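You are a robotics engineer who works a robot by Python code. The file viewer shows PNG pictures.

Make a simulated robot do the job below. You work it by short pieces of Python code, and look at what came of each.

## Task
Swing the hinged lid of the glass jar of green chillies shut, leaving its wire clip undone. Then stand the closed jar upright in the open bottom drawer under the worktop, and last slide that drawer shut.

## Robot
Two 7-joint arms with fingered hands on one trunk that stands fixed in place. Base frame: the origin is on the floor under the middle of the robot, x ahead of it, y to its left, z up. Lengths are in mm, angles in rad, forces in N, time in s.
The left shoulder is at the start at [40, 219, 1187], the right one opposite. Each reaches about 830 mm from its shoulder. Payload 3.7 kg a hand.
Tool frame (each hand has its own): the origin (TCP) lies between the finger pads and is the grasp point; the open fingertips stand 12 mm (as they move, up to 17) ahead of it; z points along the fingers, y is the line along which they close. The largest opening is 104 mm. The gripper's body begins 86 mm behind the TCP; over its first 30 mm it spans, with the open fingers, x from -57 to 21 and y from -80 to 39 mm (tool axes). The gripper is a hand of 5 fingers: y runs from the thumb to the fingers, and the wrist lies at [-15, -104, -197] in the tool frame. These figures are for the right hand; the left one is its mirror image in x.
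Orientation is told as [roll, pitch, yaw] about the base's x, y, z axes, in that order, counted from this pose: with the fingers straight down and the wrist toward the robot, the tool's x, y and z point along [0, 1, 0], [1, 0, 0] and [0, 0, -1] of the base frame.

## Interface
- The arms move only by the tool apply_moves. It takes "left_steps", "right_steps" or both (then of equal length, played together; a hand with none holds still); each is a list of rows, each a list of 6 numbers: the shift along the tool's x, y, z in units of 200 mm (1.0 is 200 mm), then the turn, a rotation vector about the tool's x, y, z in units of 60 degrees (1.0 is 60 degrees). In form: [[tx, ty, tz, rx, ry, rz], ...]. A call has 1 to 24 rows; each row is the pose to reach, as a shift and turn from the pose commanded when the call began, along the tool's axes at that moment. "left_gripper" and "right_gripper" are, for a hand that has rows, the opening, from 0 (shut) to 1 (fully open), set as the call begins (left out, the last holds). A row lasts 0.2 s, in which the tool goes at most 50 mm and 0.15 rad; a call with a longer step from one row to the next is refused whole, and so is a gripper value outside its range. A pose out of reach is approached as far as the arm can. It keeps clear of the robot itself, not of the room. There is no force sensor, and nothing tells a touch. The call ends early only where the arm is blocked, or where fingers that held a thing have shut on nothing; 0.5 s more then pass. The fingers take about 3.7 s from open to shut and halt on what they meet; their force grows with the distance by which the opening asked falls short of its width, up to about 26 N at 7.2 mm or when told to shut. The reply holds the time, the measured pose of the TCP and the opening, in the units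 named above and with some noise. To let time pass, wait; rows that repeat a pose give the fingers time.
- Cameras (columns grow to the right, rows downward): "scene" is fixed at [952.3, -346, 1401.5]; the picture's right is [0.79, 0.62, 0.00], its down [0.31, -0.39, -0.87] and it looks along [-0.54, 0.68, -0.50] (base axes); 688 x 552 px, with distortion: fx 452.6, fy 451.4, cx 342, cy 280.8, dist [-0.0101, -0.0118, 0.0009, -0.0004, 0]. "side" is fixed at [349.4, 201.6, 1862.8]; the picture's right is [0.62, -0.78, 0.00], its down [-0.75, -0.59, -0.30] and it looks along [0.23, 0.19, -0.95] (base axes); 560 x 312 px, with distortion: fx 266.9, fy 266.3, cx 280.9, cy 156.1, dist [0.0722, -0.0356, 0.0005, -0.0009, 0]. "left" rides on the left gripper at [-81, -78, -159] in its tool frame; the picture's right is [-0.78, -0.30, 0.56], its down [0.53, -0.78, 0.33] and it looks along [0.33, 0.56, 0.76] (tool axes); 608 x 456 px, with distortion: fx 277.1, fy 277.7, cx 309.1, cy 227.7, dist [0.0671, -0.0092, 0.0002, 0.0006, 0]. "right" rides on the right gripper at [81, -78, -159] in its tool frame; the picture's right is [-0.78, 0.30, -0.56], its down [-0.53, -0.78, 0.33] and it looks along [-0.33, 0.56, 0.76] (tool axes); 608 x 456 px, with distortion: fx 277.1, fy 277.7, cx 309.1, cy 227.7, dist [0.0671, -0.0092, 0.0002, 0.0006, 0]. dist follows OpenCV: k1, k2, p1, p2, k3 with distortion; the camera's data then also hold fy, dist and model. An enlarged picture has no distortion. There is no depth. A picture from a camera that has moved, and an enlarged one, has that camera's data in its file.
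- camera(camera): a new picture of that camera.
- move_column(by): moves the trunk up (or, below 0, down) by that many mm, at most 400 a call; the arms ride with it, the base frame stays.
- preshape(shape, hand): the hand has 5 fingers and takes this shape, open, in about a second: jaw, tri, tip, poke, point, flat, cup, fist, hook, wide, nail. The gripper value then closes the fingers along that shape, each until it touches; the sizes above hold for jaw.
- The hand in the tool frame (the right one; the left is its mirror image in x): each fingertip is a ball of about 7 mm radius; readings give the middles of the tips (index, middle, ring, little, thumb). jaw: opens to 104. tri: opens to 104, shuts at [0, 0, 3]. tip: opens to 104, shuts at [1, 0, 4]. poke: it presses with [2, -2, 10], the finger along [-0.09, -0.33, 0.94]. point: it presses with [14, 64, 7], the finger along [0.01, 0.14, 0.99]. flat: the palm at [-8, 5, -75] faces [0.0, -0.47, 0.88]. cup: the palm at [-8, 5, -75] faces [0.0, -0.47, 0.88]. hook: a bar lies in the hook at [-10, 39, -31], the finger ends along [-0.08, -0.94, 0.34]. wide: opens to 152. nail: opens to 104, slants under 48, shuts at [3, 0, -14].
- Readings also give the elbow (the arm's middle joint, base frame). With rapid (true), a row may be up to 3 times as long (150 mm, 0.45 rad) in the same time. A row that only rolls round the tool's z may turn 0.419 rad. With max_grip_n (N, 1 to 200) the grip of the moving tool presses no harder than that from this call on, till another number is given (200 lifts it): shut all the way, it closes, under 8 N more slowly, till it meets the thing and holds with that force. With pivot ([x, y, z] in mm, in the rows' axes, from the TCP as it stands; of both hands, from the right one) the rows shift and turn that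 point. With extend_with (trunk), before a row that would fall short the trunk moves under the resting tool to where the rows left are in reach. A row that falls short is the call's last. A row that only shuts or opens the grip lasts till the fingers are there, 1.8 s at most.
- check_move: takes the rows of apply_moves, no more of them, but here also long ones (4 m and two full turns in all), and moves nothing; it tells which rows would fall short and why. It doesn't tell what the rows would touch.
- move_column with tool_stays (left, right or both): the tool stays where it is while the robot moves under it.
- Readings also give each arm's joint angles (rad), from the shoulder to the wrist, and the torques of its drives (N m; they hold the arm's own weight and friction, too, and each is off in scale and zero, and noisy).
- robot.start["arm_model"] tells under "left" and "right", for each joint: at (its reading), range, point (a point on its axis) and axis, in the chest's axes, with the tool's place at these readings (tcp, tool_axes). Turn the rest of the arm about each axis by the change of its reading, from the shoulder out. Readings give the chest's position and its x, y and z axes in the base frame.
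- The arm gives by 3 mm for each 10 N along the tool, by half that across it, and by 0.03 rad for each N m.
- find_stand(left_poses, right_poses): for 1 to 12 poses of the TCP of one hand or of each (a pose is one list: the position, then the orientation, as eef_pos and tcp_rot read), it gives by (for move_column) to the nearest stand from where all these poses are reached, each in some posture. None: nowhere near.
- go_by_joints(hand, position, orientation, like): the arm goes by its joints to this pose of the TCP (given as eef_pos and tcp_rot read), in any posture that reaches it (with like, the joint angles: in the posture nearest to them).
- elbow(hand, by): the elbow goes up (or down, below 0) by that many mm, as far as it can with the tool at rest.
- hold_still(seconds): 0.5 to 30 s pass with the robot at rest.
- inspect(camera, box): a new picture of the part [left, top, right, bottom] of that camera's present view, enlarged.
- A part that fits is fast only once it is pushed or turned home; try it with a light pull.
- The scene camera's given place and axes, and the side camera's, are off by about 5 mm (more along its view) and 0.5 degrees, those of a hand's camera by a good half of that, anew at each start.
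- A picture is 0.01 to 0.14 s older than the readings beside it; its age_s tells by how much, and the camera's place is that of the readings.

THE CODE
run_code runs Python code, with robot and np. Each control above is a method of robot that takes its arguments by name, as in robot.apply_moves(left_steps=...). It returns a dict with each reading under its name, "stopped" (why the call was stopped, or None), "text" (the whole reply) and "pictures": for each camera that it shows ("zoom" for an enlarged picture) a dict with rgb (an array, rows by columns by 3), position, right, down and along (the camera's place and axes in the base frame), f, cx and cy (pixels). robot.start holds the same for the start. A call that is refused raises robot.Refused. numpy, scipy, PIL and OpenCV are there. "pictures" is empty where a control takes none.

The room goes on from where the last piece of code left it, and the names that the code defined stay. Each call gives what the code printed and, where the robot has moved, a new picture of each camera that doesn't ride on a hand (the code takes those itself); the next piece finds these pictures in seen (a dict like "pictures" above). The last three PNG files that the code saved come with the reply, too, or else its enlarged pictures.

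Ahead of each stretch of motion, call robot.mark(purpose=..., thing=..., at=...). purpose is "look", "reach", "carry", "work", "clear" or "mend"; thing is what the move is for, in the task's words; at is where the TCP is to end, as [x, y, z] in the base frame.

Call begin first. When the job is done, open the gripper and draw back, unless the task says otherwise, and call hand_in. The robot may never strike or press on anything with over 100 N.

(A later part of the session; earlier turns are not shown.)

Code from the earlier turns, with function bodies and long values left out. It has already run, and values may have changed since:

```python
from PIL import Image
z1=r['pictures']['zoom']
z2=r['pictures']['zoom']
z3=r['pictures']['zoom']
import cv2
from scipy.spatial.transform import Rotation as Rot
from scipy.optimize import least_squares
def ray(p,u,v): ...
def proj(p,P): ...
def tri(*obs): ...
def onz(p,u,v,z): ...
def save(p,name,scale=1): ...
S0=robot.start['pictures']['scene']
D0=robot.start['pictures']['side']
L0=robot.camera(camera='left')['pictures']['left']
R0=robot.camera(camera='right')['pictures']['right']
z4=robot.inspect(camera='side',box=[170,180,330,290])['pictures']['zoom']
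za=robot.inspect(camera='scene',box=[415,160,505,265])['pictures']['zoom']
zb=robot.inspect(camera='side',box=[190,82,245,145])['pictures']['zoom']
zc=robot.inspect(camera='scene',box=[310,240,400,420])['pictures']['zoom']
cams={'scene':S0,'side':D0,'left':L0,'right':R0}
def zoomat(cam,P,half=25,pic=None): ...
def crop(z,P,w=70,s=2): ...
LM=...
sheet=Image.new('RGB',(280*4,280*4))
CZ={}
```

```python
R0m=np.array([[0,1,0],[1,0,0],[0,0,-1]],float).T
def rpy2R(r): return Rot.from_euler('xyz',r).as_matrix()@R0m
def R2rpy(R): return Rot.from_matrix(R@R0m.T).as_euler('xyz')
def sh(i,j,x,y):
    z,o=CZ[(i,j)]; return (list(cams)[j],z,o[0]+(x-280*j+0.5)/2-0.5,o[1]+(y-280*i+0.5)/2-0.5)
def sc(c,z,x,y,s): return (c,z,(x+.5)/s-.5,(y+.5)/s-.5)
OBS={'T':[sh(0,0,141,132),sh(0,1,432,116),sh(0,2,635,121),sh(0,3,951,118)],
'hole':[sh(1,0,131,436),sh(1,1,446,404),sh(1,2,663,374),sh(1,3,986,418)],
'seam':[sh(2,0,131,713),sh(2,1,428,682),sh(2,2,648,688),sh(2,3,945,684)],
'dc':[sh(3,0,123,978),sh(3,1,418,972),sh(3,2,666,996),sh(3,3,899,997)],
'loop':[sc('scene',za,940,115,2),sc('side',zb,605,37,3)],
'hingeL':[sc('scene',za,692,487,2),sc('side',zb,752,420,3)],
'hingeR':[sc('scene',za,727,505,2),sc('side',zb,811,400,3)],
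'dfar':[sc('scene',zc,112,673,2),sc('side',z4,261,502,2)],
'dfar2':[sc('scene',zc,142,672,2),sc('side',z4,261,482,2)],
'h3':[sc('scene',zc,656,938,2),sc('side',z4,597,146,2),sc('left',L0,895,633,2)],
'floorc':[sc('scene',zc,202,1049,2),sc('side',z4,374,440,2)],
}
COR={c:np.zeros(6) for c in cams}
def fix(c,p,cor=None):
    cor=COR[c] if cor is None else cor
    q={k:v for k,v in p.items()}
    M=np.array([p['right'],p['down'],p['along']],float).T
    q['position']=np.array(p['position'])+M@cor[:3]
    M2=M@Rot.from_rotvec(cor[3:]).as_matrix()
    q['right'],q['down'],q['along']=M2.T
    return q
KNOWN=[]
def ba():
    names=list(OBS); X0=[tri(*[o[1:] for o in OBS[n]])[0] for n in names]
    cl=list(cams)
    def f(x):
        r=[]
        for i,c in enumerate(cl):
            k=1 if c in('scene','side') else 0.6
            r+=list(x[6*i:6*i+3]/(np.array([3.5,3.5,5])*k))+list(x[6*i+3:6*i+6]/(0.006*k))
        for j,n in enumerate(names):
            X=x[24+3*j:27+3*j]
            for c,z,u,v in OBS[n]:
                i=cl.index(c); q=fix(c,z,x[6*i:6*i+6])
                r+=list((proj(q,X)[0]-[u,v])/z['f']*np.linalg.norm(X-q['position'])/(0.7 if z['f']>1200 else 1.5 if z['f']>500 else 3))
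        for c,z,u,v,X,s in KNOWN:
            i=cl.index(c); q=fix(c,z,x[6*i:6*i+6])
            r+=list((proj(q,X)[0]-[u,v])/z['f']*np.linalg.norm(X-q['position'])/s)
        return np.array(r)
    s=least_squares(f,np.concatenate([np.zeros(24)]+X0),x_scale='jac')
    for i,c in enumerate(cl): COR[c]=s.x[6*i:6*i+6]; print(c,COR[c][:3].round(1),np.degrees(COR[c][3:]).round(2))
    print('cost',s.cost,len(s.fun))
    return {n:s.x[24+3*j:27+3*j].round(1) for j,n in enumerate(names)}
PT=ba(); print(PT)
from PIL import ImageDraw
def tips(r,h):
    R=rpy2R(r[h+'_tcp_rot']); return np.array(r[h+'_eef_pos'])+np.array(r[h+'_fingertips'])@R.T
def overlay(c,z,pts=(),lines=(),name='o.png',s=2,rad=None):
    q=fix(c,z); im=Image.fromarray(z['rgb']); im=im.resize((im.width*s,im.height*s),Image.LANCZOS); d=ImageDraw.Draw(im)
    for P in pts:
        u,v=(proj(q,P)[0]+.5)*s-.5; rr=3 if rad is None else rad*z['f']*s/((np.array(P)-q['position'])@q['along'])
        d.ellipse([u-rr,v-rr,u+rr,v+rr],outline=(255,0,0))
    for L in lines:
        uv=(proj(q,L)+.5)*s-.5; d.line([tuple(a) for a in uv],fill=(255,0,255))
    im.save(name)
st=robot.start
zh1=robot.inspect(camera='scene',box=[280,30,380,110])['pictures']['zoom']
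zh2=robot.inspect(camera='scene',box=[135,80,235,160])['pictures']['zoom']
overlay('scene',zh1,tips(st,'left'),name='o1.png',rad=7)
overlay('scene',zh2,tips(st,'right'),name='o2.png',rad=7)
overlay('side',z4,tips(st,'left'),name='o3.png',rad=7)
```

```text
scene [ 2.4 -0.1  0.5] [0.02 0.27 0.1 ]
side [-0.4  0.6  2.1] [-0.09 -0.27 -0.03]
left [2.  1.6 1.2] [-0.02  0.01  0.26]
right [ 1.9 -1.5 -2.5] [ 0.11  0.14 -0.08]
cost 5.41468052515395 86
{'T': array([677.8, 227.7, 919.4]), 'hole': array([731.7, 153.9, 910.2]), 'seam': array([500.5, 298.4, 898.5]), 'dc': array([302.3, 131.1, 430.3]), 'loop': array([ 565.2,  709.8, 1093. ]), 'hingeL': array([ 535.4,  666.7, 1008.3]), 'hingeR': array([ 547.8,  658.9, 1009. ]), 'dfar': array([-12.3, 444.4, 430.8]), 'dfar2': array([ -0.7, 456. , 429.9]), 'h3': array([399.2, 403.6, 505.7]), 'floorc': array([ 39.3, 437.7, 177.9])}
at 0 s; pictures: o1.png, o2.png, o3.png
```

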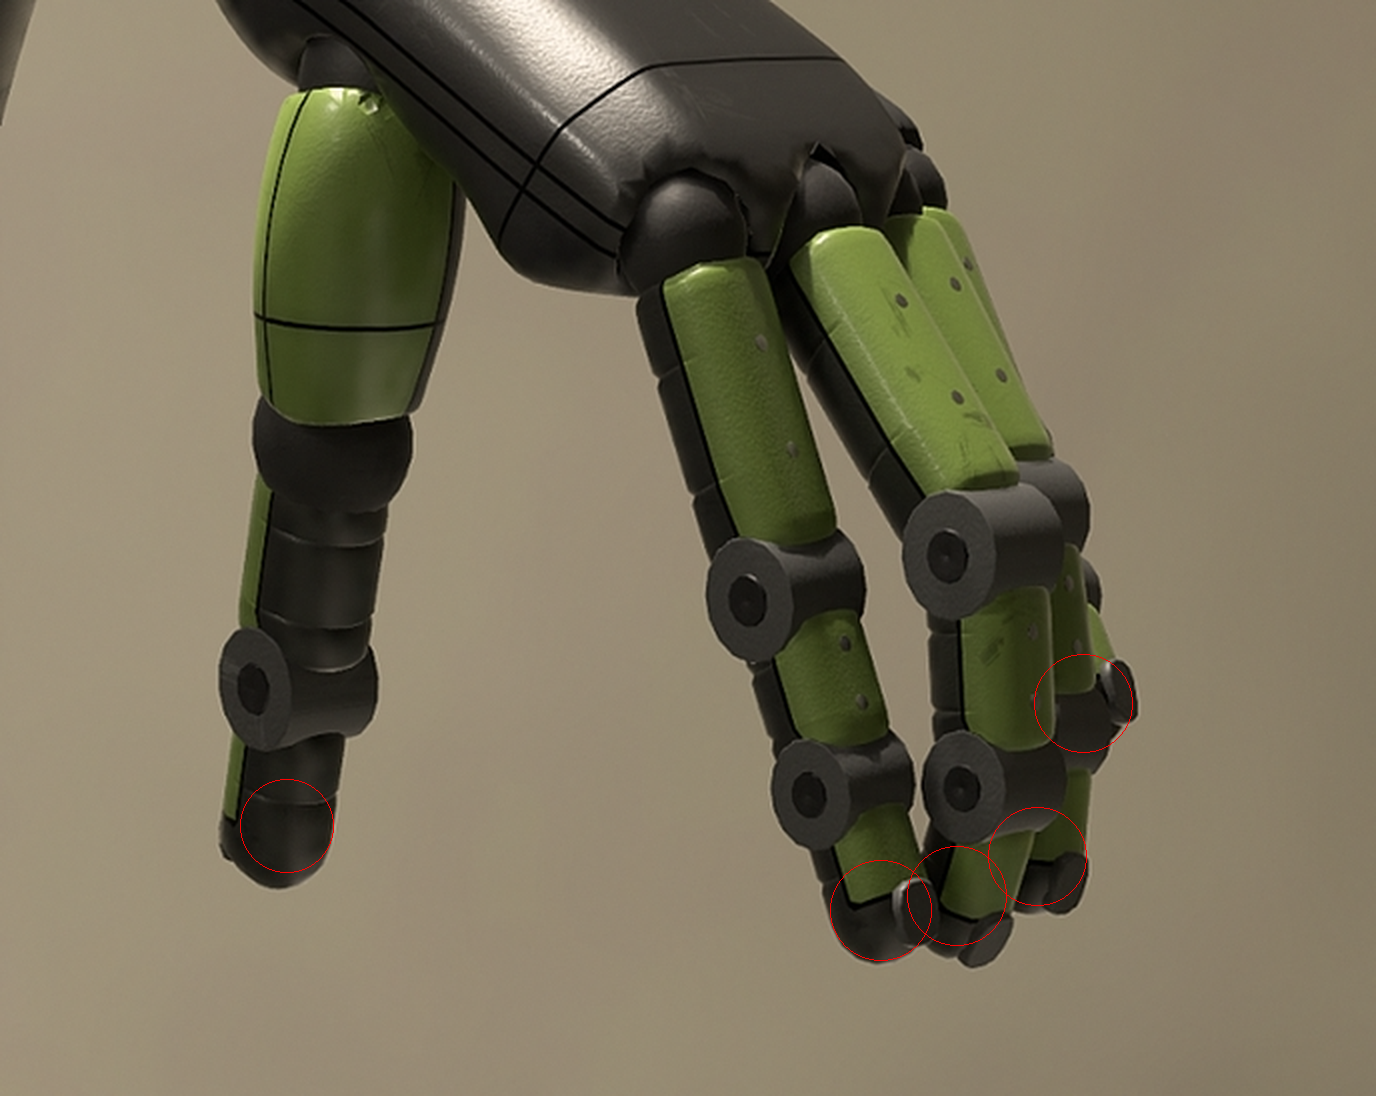

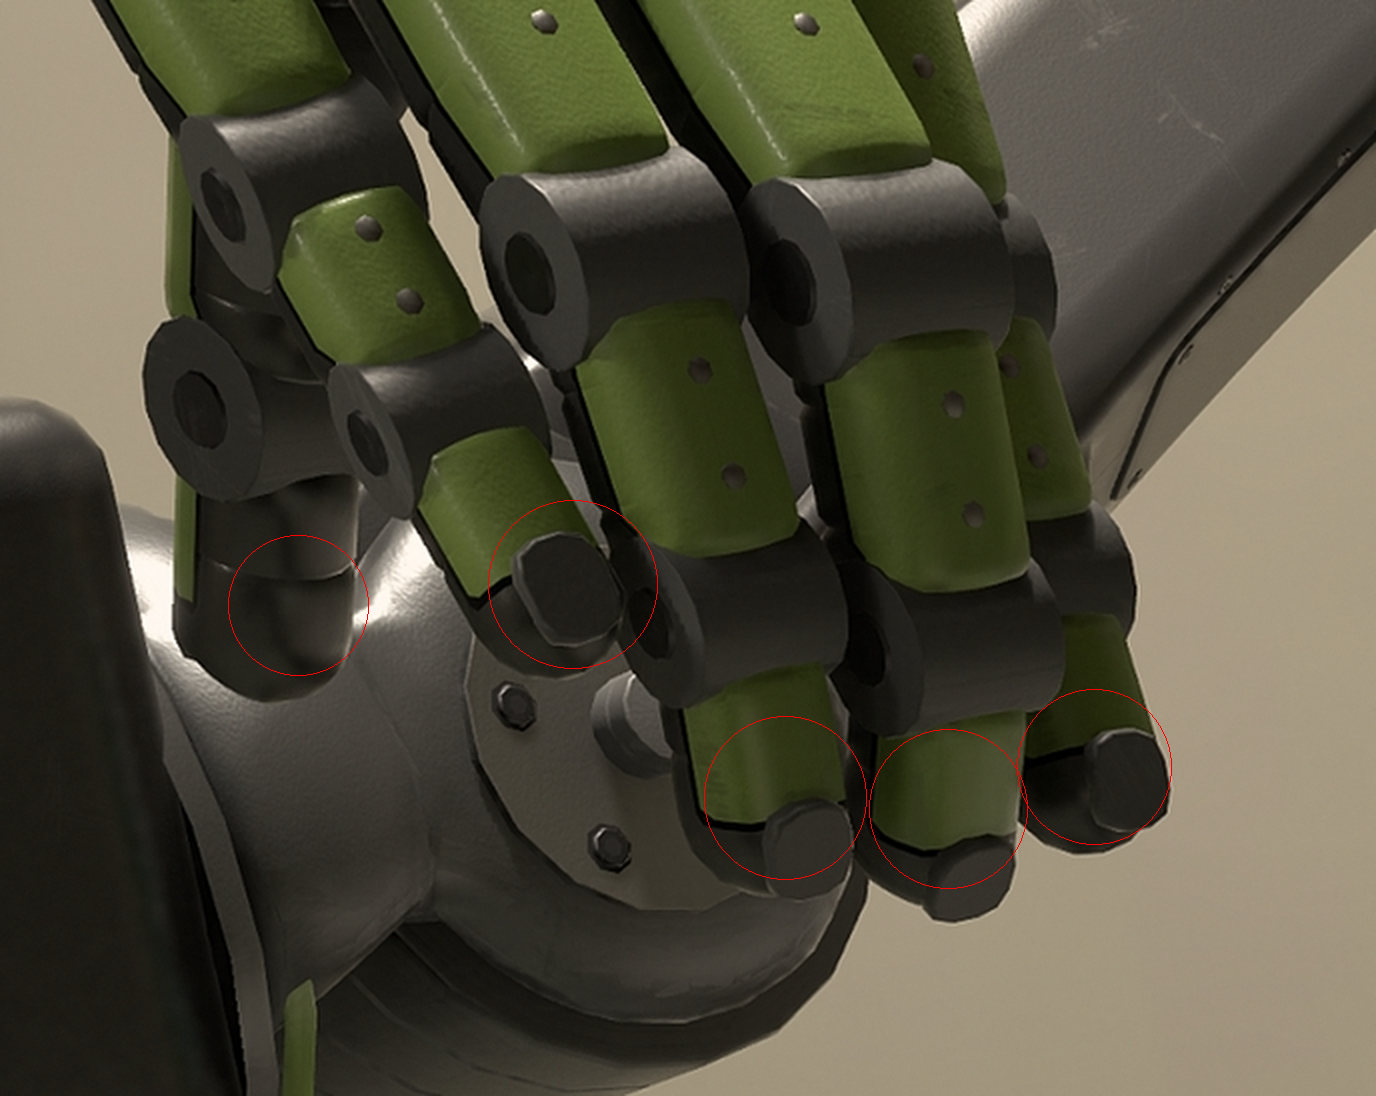

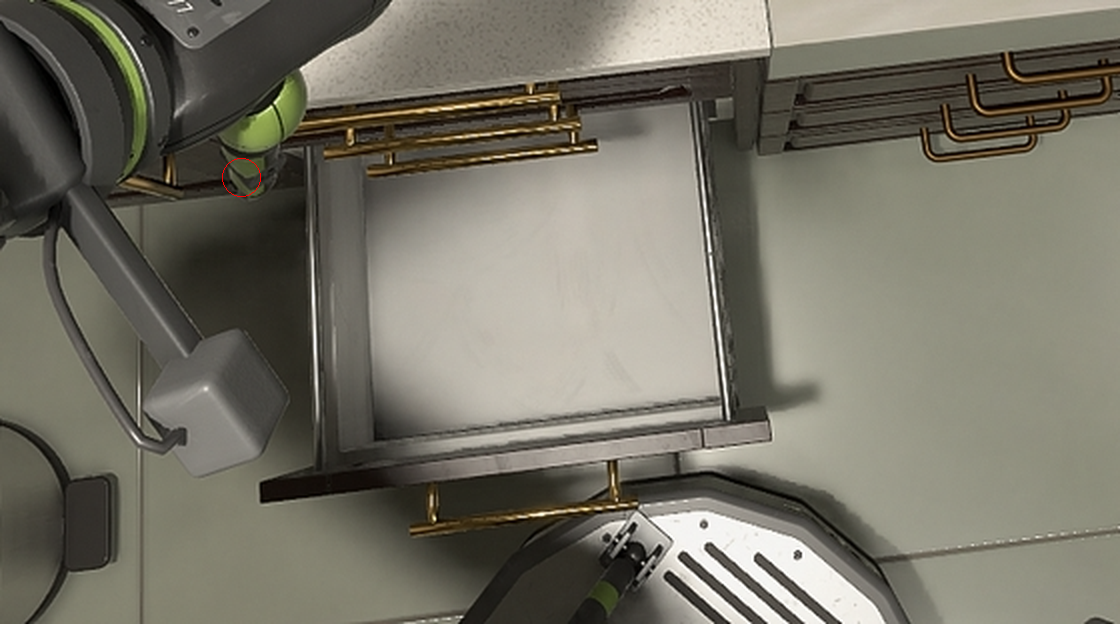

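```python
tl=tips(st,'left');tr=tips(st,'right')
KNOWN=[sc('scene',zh1,280,836,2)+(tl[4],1.2),sc('scene',zh1,878,912,2)+(tl[0],1.2),
 sc('scene',zh2,272,622,2)+(tr[4],1.2),sc('scene',zh2,1088,777,2)+(tr[0],1.2),sc('side',z4,249,178,2)+(tl[4],1.5)]
PT=ba(); print(PT)
def T(*obs): return tri(*[(fix(c,z),u,v) for c,z,u,v in obs])
def Z(o,z): return onz(fix(o[0],o[1]),o[2],o[3],z)
def circ(C,r,n=(0,0,1),N=120):
    n=np.array(n,float);n/=np.linalg.norm(n); a=np.cross(n,[1,0,0.01]);a/=np.linalg.norm(a);b=np.cross(n,a)
    t=np.linspace(0,2*np.pi,N); return np.array(C)+r*(np.outer(np.cos(t),a)+np.outer(np.sin(t),b))
def fitc(obs,x0,free=False):
    def f(x):
        n=(0,0,1) if not free else (np.cos(x[4])*np.cos(x[5]),np.sin(x[4])*np.cos(x[5]),np.sin(x[5]))
        c=circ(x[:3],x[3],n,2000); return [np.min(np.linalg.norm(proj(fix(o[0],o[1]),c)-o[2:],axis=1)) for o in obs]
    s=least_squares(f,x0,diff_step=1e-4); return s.x.round(3),np.abs(s.fun).max()
neck=[sc('scene',za,*p,2) for p in [(371,558),(420,517),(520,507),(620,522),(719,580),(680,620),(570,635),(460,622),(390,590)]]+[sc('side',zb,*p,3) for p in [(694,610),(720,515),(800,453),(870,438),(980,480),(1027,570),(1000,670),(930,728),(840,746),(740,705)]]
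print('neck',fitc(neck,[515,620,1000,42]))
ring=[sc('scene',za,*p,2) for p in [(659,360),(690,255),(760,175),(850,139),(920,162),(959,250),(940,355),(870,448),(770,494),(685,455)]]+[sc('side',zb,*p,3) for p in [(511,250),(560,135),(700,80),(830,120),(889,240),(840,360),(700,416),(565,370)]]
print('ring',fitc(ring,[550,680,1050,42,np.radians(-120),0.5],True))
print('clip tip',T(sc('scene',za,298,547,2),sc('side',zb,962,812,3)))
print('jar bottom front',Z(sc('scene',za,520,1020,2),900),Z(sc('side',zb,950,902,3),900))
zd=robot.inspect(camera='scene',box=[440,115,580,270])['pictures']['zoom']
ze=robot.inspect(camera='side',box=[140,30,260,120])['pictures']['zoom']
save(zd,'zd.png',2);save(ze,'ze.png',2)
```

```text
scene [ 2.5 -1.3  3.5] [0.07 0.27 0.19]
side [-2.3  0.4  1.5] [-0.09 -0.26 -0.  ]
left [1.2 2.1 0.7] [-0.06  0.    0.27]
right [ 1.4 -1.7 -3.6] [ 0.1   0.07 -0.08]
cost 7.475853524741977 96
{'T': array([676.4, 228.9, 920.7]), 'hole': array([730.1, 155.2, 911.5]), 'seam': array([499.3, 299.6, 899.9]), 'dc': array([301.2, 132.7, 433.7]), 'loop': array([ 564.2,  711.2, 1093.5]), 'hingeL': array([ 534.4,  668. , 1009. ]), 'hingeR': array([ 546.8,  660.2, 1009.7]), 'dfar': array([-12.7, 445.6, 434.4]), 'dfar2': array([ -1.1, 457.2, 433.5]), 'h3': array([397.9, 404.6, 508.4]), 'floorc': array([ 38.7, 438.6, 182.6])}
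neck (array([519.8  , 622.833, 998.826,  39.77 ]), np.float64(1.1060084653796742))
ring (array([ 5.497840e+02,  6.836100e+02,  1.049733e+03,  4.259800e+01,
       -2.017000e+00,  4.750000e-01]), np.float64(1.4401675960667613))
clip tip (array([ 489.6,  558.4, 1016.9]), [0.2, 0.2])
jar bottom front [541.1 593.2 900. ] [489.  593.5 900. ]
at 0 s; pictures: zd.png, ze.png
```

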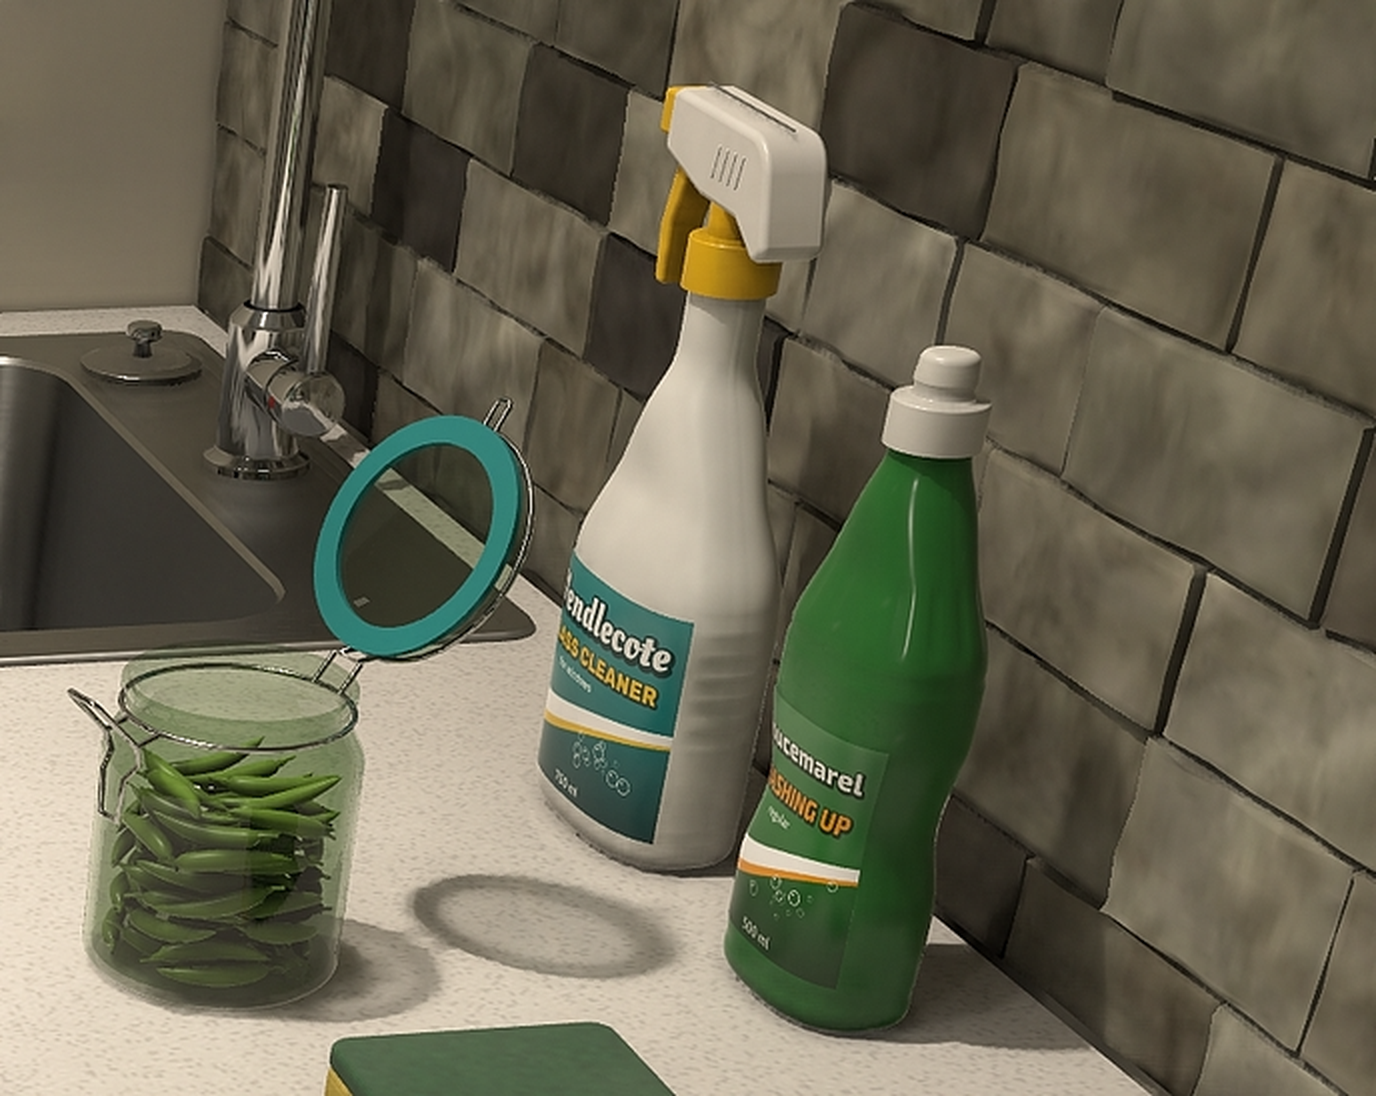

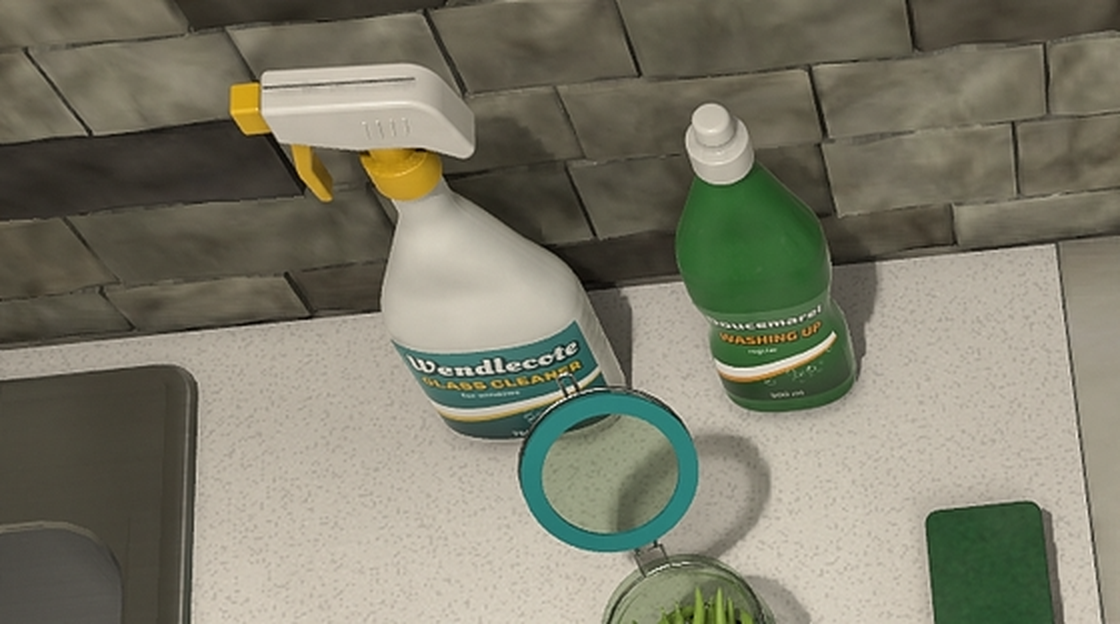

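```python
e1=PT['dfar']-PT['dc']; e1[2]=0; print(np.linalg.norm(e1),np.degrees(np.arctan2(e1[1],e1[0])))
e1=np.array([-1,1,0])/2**.5; n1=np.array([1,1,0])/2**.5; ez=np.array([0,0,1.])
def W(P): P=np.array(P); return np.array([P@n1,P@e1,P[2]]).round(1)
def B(a,b,z): return a*n1+b*e1+z*ez
for k,v in PT.items(): print(k,W(v))
def pr(n,t): print(n,t[0],W(t[0]),t[1]); return t[0]
pr('green top',T(sc('scene',zd,950,355,2),sc('side',ze,709,117,2)))
pr('spray collar',T(sc('scene',zd,732,262,2),sc('side',ze,402,168,2)))
pr('spray top front',T(sc('scene',zd,712,86,2),sc('side',ze,264,87,2)))
pr('spray top back',T(sc('scene',zd,795,131,2),sc('side',ze,415,79,2)))
pr('label corner',T(sc('scene',zd,693,624,2),sc('side',ze,577,322,2)))
print('wall',W(Z(sc('side',ze,1057,244,2),900)))
pr('handle R',T(('scene',z3,156,276),sc('side',z4,637,505,2),sc('left',L0,1190,738,2)))
pr('handle L',T(('scene',z3,164,156),sc('side',z4,411,530,2)))
pr('rail R',T(('scene',z3,207,353),sc('side',z4,728,420,2)))
pr('rail L',T(sc('scene',zc,152,795,2),sc('side',z4,320,468,2)))
pr('h1',T(sc('scene',zc,659,408,2),sc('side',z4,559,98,2),sc('left',L0,845,607,2)))
pr('h2',T(sc('scene',zc,657,690,2),sc('side',z4,581,124,2),sc('left',L0,873,621,2)))
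print('floor R front',W(Z(sc('side',z4,718,398,2),182)), 'floor L back',W(Z(sc('scene',zc,723,997,2),182)))
print('jar',W([519.8,622.8,900]),'shoulderL',W([40,219,1187]),'shoulderR',W([40,-219,1187]))
print('faucet tip',T(('scene',S0,401,122),('side',D0,23,121)))
J=np.array([519.8,622.8,900.])
lines=[circ(J+[0,0,h],r) for h,r in [(0,38),(5,43.5),(85,43.5),(99,39.8),(108,39.5)]]
overlay('scene',za,lines=lines,name='o1.png');overlay('side',zb,lines=lines,name='o2.png',s=3)
```

```text
443.21509450829853 135.09140990890424
T [ 640.1 -316.4  920.7]
hole [ 626.  -406.5  911.5]
seam [ 564.9 -141.2  899.9]
dc [ 306.8 -119.1  433.7]
loop [ 901.8  103.9 1093.5]
hingeL [ 850.2   94.5 1009. ]
hingeR [ 853.5   80.2 1009.7]
dfar [306.1 324.1 434.4]
dfar2 [322.5 324.1 433.5]
h3 [567.5   4.7 508.4]
floorc [337.5 282.8 182.6]
green top [ 698.2  732.  1126.5] [1011.3   23.9 1126.5] [0.2, 0.2]
spray collar [ 592.1  833.5 1119.3] [1008.1  170.7 1119.3] [2.4, 2.4]
spray top front [ 565.1  865.3 1173.1] [1011.4  212.3 1173.1] [0.6, 0.6]
spray top back [ 611.1  817.8 1170.6] [1010.4  146.2 1170.6] [0.8, 0.8]
label corner [ 617.5  789.  1002.2] [ 994.5  121.3 1002.2] [0.9, 0.9]
wall [1086.3 -141.2  900. ]
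handle R [186.  191.6 403.7] [267.    4.  403.7] [1.6, 2.0, 0.7]
handle L [ 44.9 332.2 402.8] [266.6 203.2 402.8] [0.3, 0.3]
rail R [288.1 171.4 372.5] [324.9 -82.5 372.5] [0.3, 0.3]
rail L [ 25.9 433.4 374.9] [324.8 288.1 374.9] [0.8, 0.8]
h1 [396.7 403.9 795.6] [566.1   5.1 795.6] [0.4, 0.8, 0.5]
h2 [398.  404.2 652. ] [567.2   4.4 652. ] [0.6, 0.8, 1.3]
floor R front [338.7 -72.1 182. ] floor L back [650.5 286.4 182. ]
jar [807.9  72.8 900. ] shoulderL [ 183.1  126.6 1187. ] shoulderR [-126.6 -183.1 1187. ]
faucet tip (array([ 141. , 1017.9, 1113.7]), [2.2, 2.2])
at 0 s; pictures: o1.png, o2.png
```

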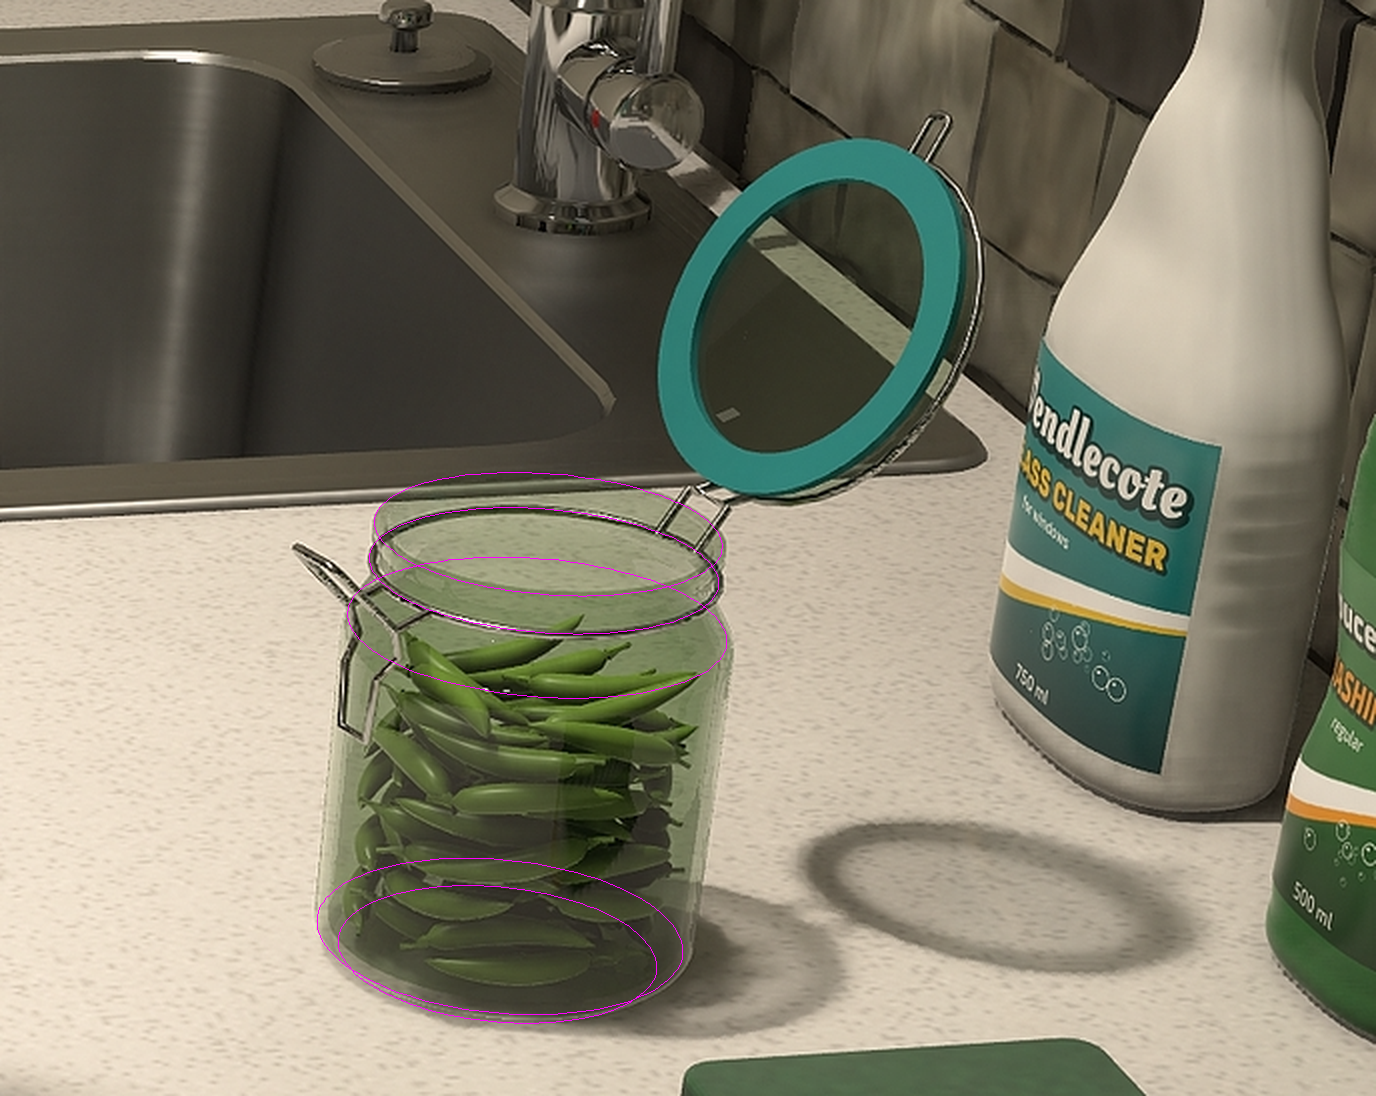

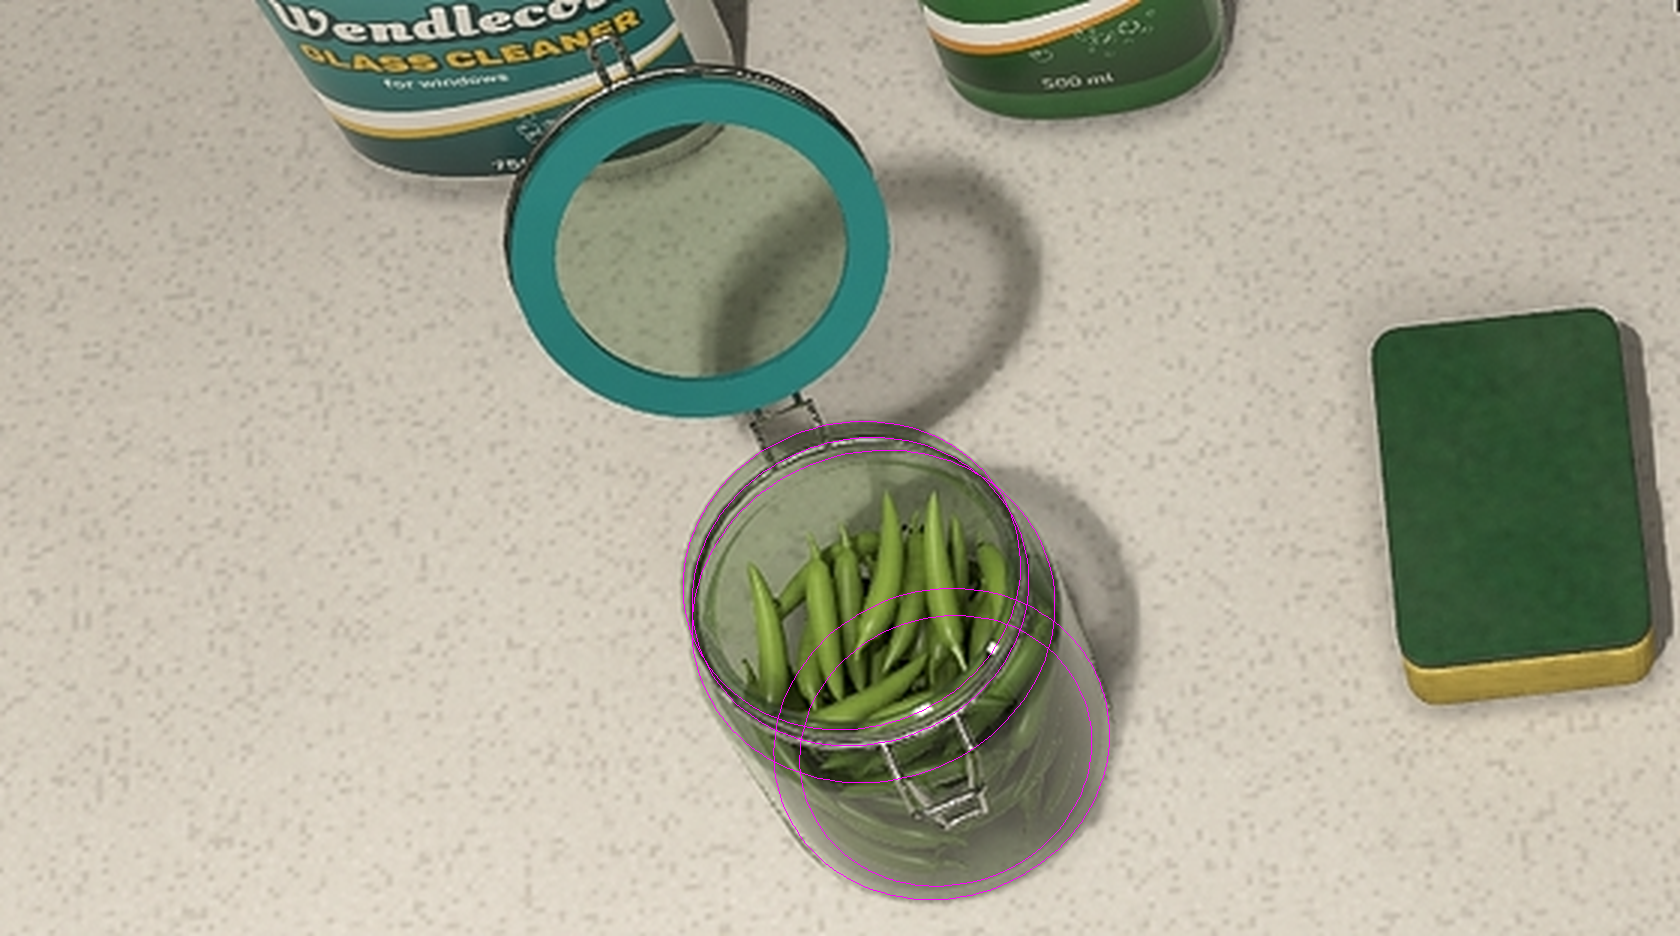

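```python
zl=robot.inspect(camera='left',box=[190,150,390,400])['pictures']['zoom']
zh3=robot.inspect(camera='scene',box=[200,0,400,130])['pictures']['zoom']
zh4=robot.inspect(camera='side',box=[70,140,250,270])['pictures']['zoom']
save(zl,'zl.png',2);save(zh3,'zh3.png',2);save(zh4,'zh4.png',3)
```

```text
at 0 s; pictures: zl.png, zh3.png, zh4.png
```

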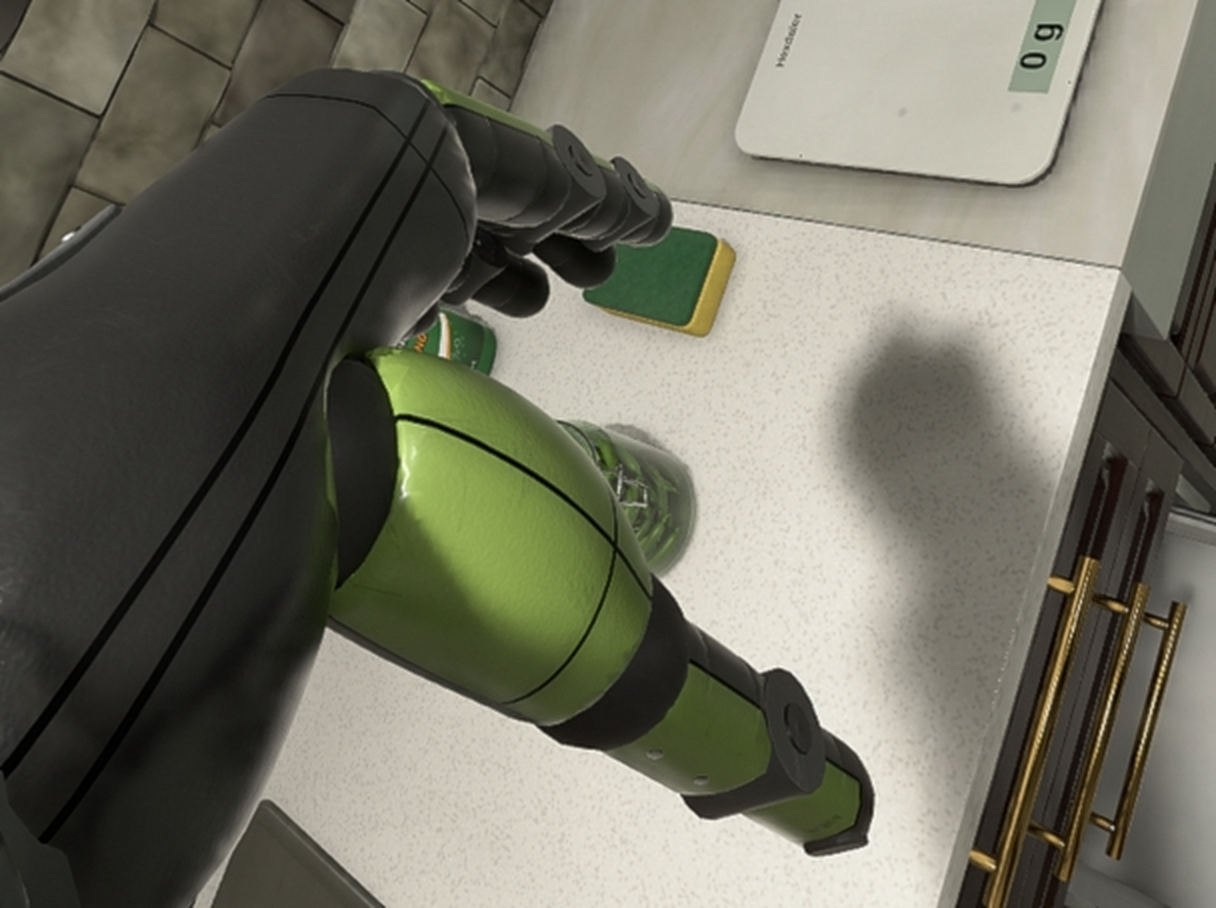

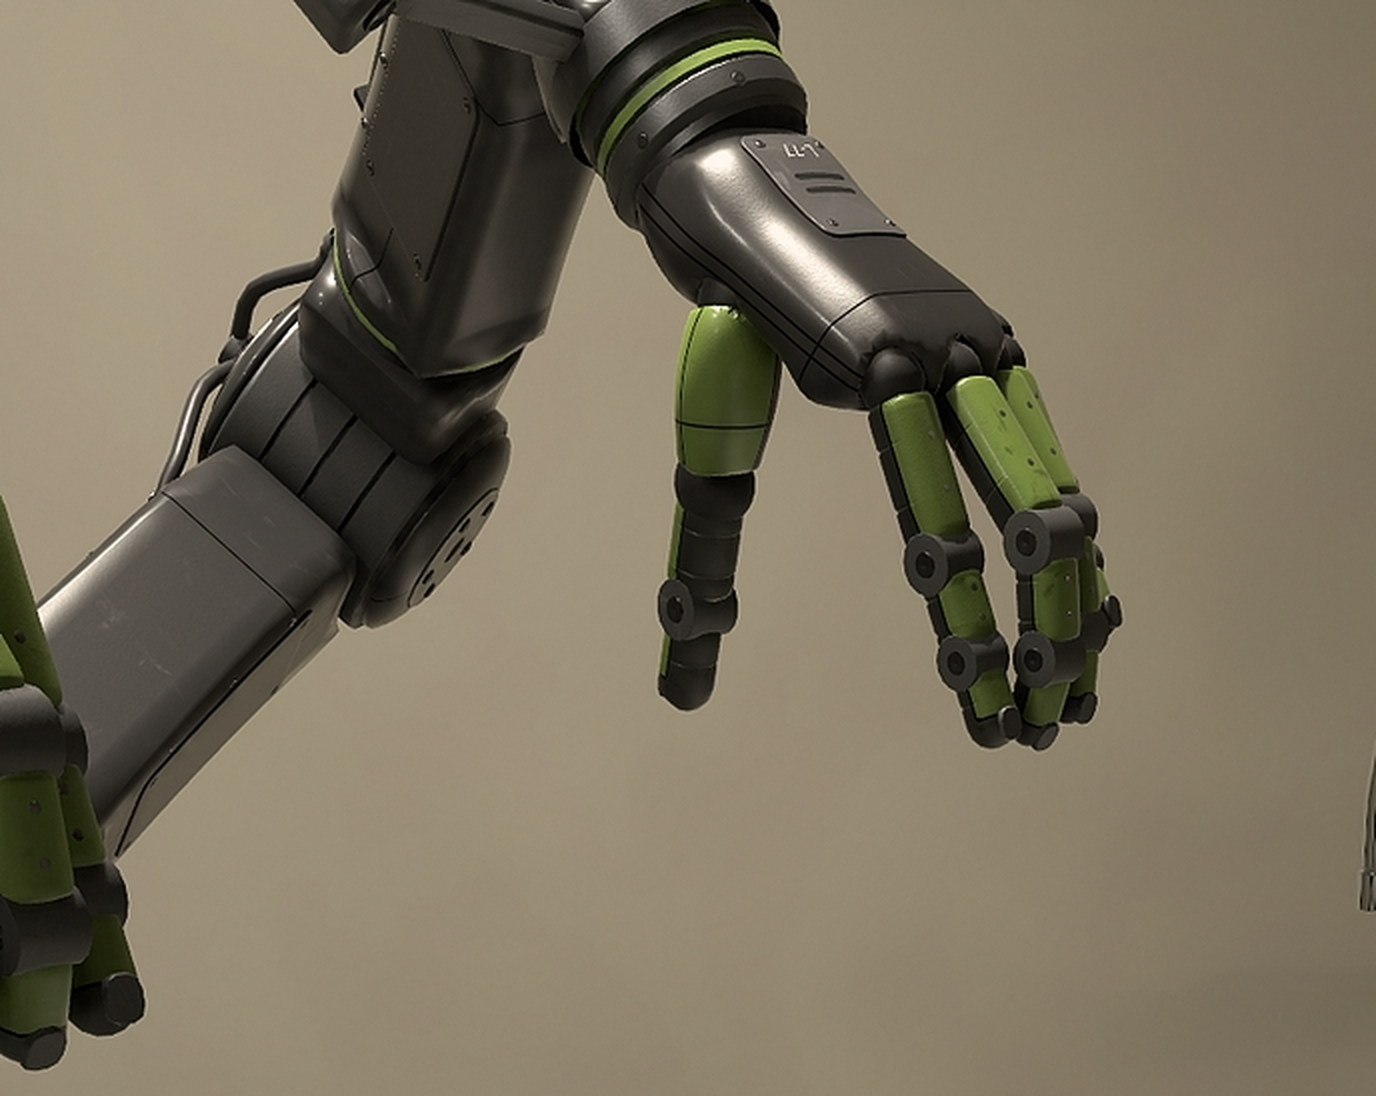

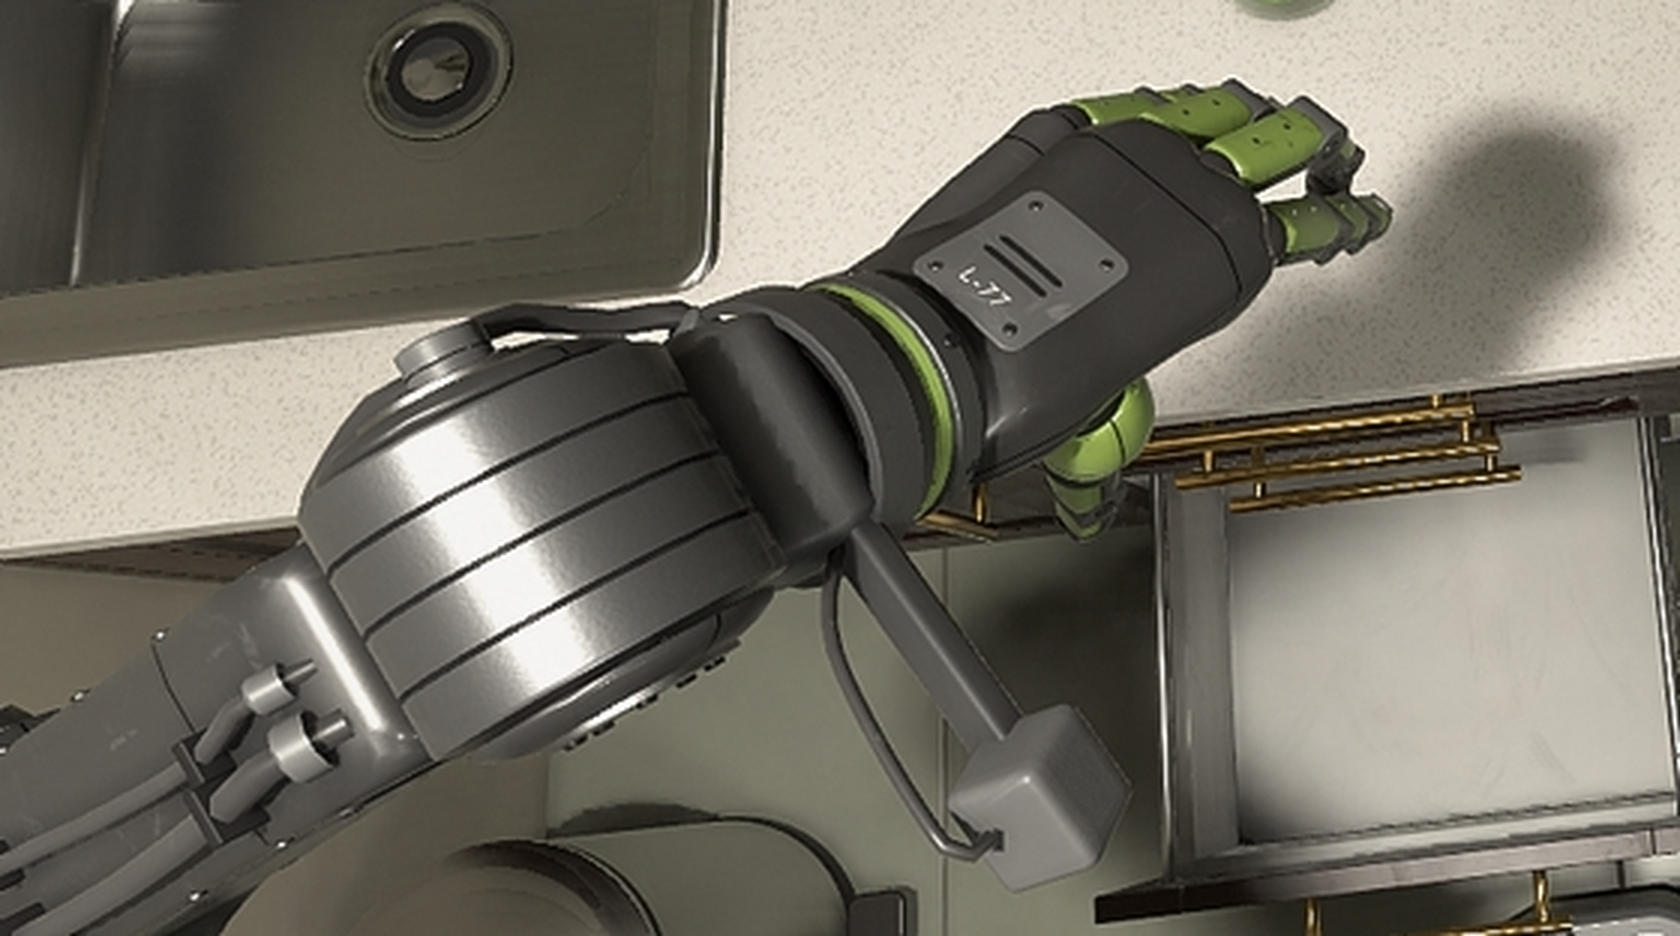

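```python
RL=rpy2R(st['left_tcp_rot']); PL=np.array(st['left_eef_pos'])
def tool(P): return ((np.array(P)-PL)@RL).round(1)
def onx(o,x):
    oo,d=ray(fix(o[0],o[1]),o[2],o[3]); oo=(oo-PL)@RL; d=d@RL; return (oo+d*(x-oo[0])/d[0]).round(1)
for n,a,b in [('iPIP',(746,600),(580,160)),('iDIP',(808,794),(637,185)),('tIP',(253,688),(796,728)),('palm seam',(523,191),(428,165))]:
    t=T(sc('scene',zh1,*a,2),sc('left',zl,*b,2)); print(n,tool(t[0]),t[1])
for n,a,xs in [('iMCP',(686,235),(-14,-10)),('mMCP',(815,210),(5,9)),('mPIP side',(947,555),(-1,3)),('mDIP side',(961,789),(1,4)),('tMCP',(333,440),(-4,0,4)),('tCMC',(335,70),(-8,-4,0)),('palm edge',(520,280),(-20,-14))]:
    print(n,[onx(sc('scene',zh1,*a,2),x) for x in xs])
t=T(sc('scene',zh3,345,52,2),sc('side',zh4,1130,790,3)); print('cam corner',tool(t[0]),t[1])
for p in [(1060,703),(1130,790),(1092,868),(1015,890),(950,800)]:
    print(tool(Z(sc('side',zh4,*p,3),1284.7+175)))
print('wrist',[tool(Z(sc('side',zh4,*p,3),1284.7+197)) for p in [(440,330),(640,720)]])
```

```text
iPIP [-17.9  44.7 -36.3] [0.2, 0.2]
iDIP [-15.7  53.7 -12.5] [0.2, 0.2]
tIP [-12.3 -51.6 -19.2] [0.3, 0.3]
palm seam [-23.1  10.9 -84.7] [0.3, 0.3]
iMCP [array([-14. ,  31.9, -80. ]), array([-10. ,  28.6, -79.8])]
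mMCP [array([  5. ,  38.8, -82.6]), array([  9. ,  35.7, -82.4])]
mPIP side [array([ -1. ,  66.2, -42.1]), array([  3. ,  63.2, -41.7])]
mDIP side [array([  1. ,  67.5, -12.8]), array([  4. ,  65.3, -12.4])]
tMCP [array([ -4. , -42. , -51.7]), array([  0. , -45.6, -51.3]), array([  4. , -49.3, -51. ])]
tCMC [array([ -8. , -35.6, -98.4]), array([ -4. , -39.2, -98.3]), array([  0. , -42.8, -98.2])]
palm edge [array([-20. ,   7.7, -74.1]), array([-14. ,   2.5, -73.8])]
cam corner [ -97.2  -76.3 -153.1] [1.3, 1.3]
[ -78.3  -67.9 -174.6]
[-100.5  -71.1 -174.6]
[-104.6  -86.1 -174.5]
[ -95.7  -98.3 -174.5]
[ -74.1  -94.5 -174.6]
wrist [array([  62.2,  -89.5, -197. ]), array([ -24.5, -115.1, -196.7])]
at 0 s; pictures: none, as the robot has not moved
```

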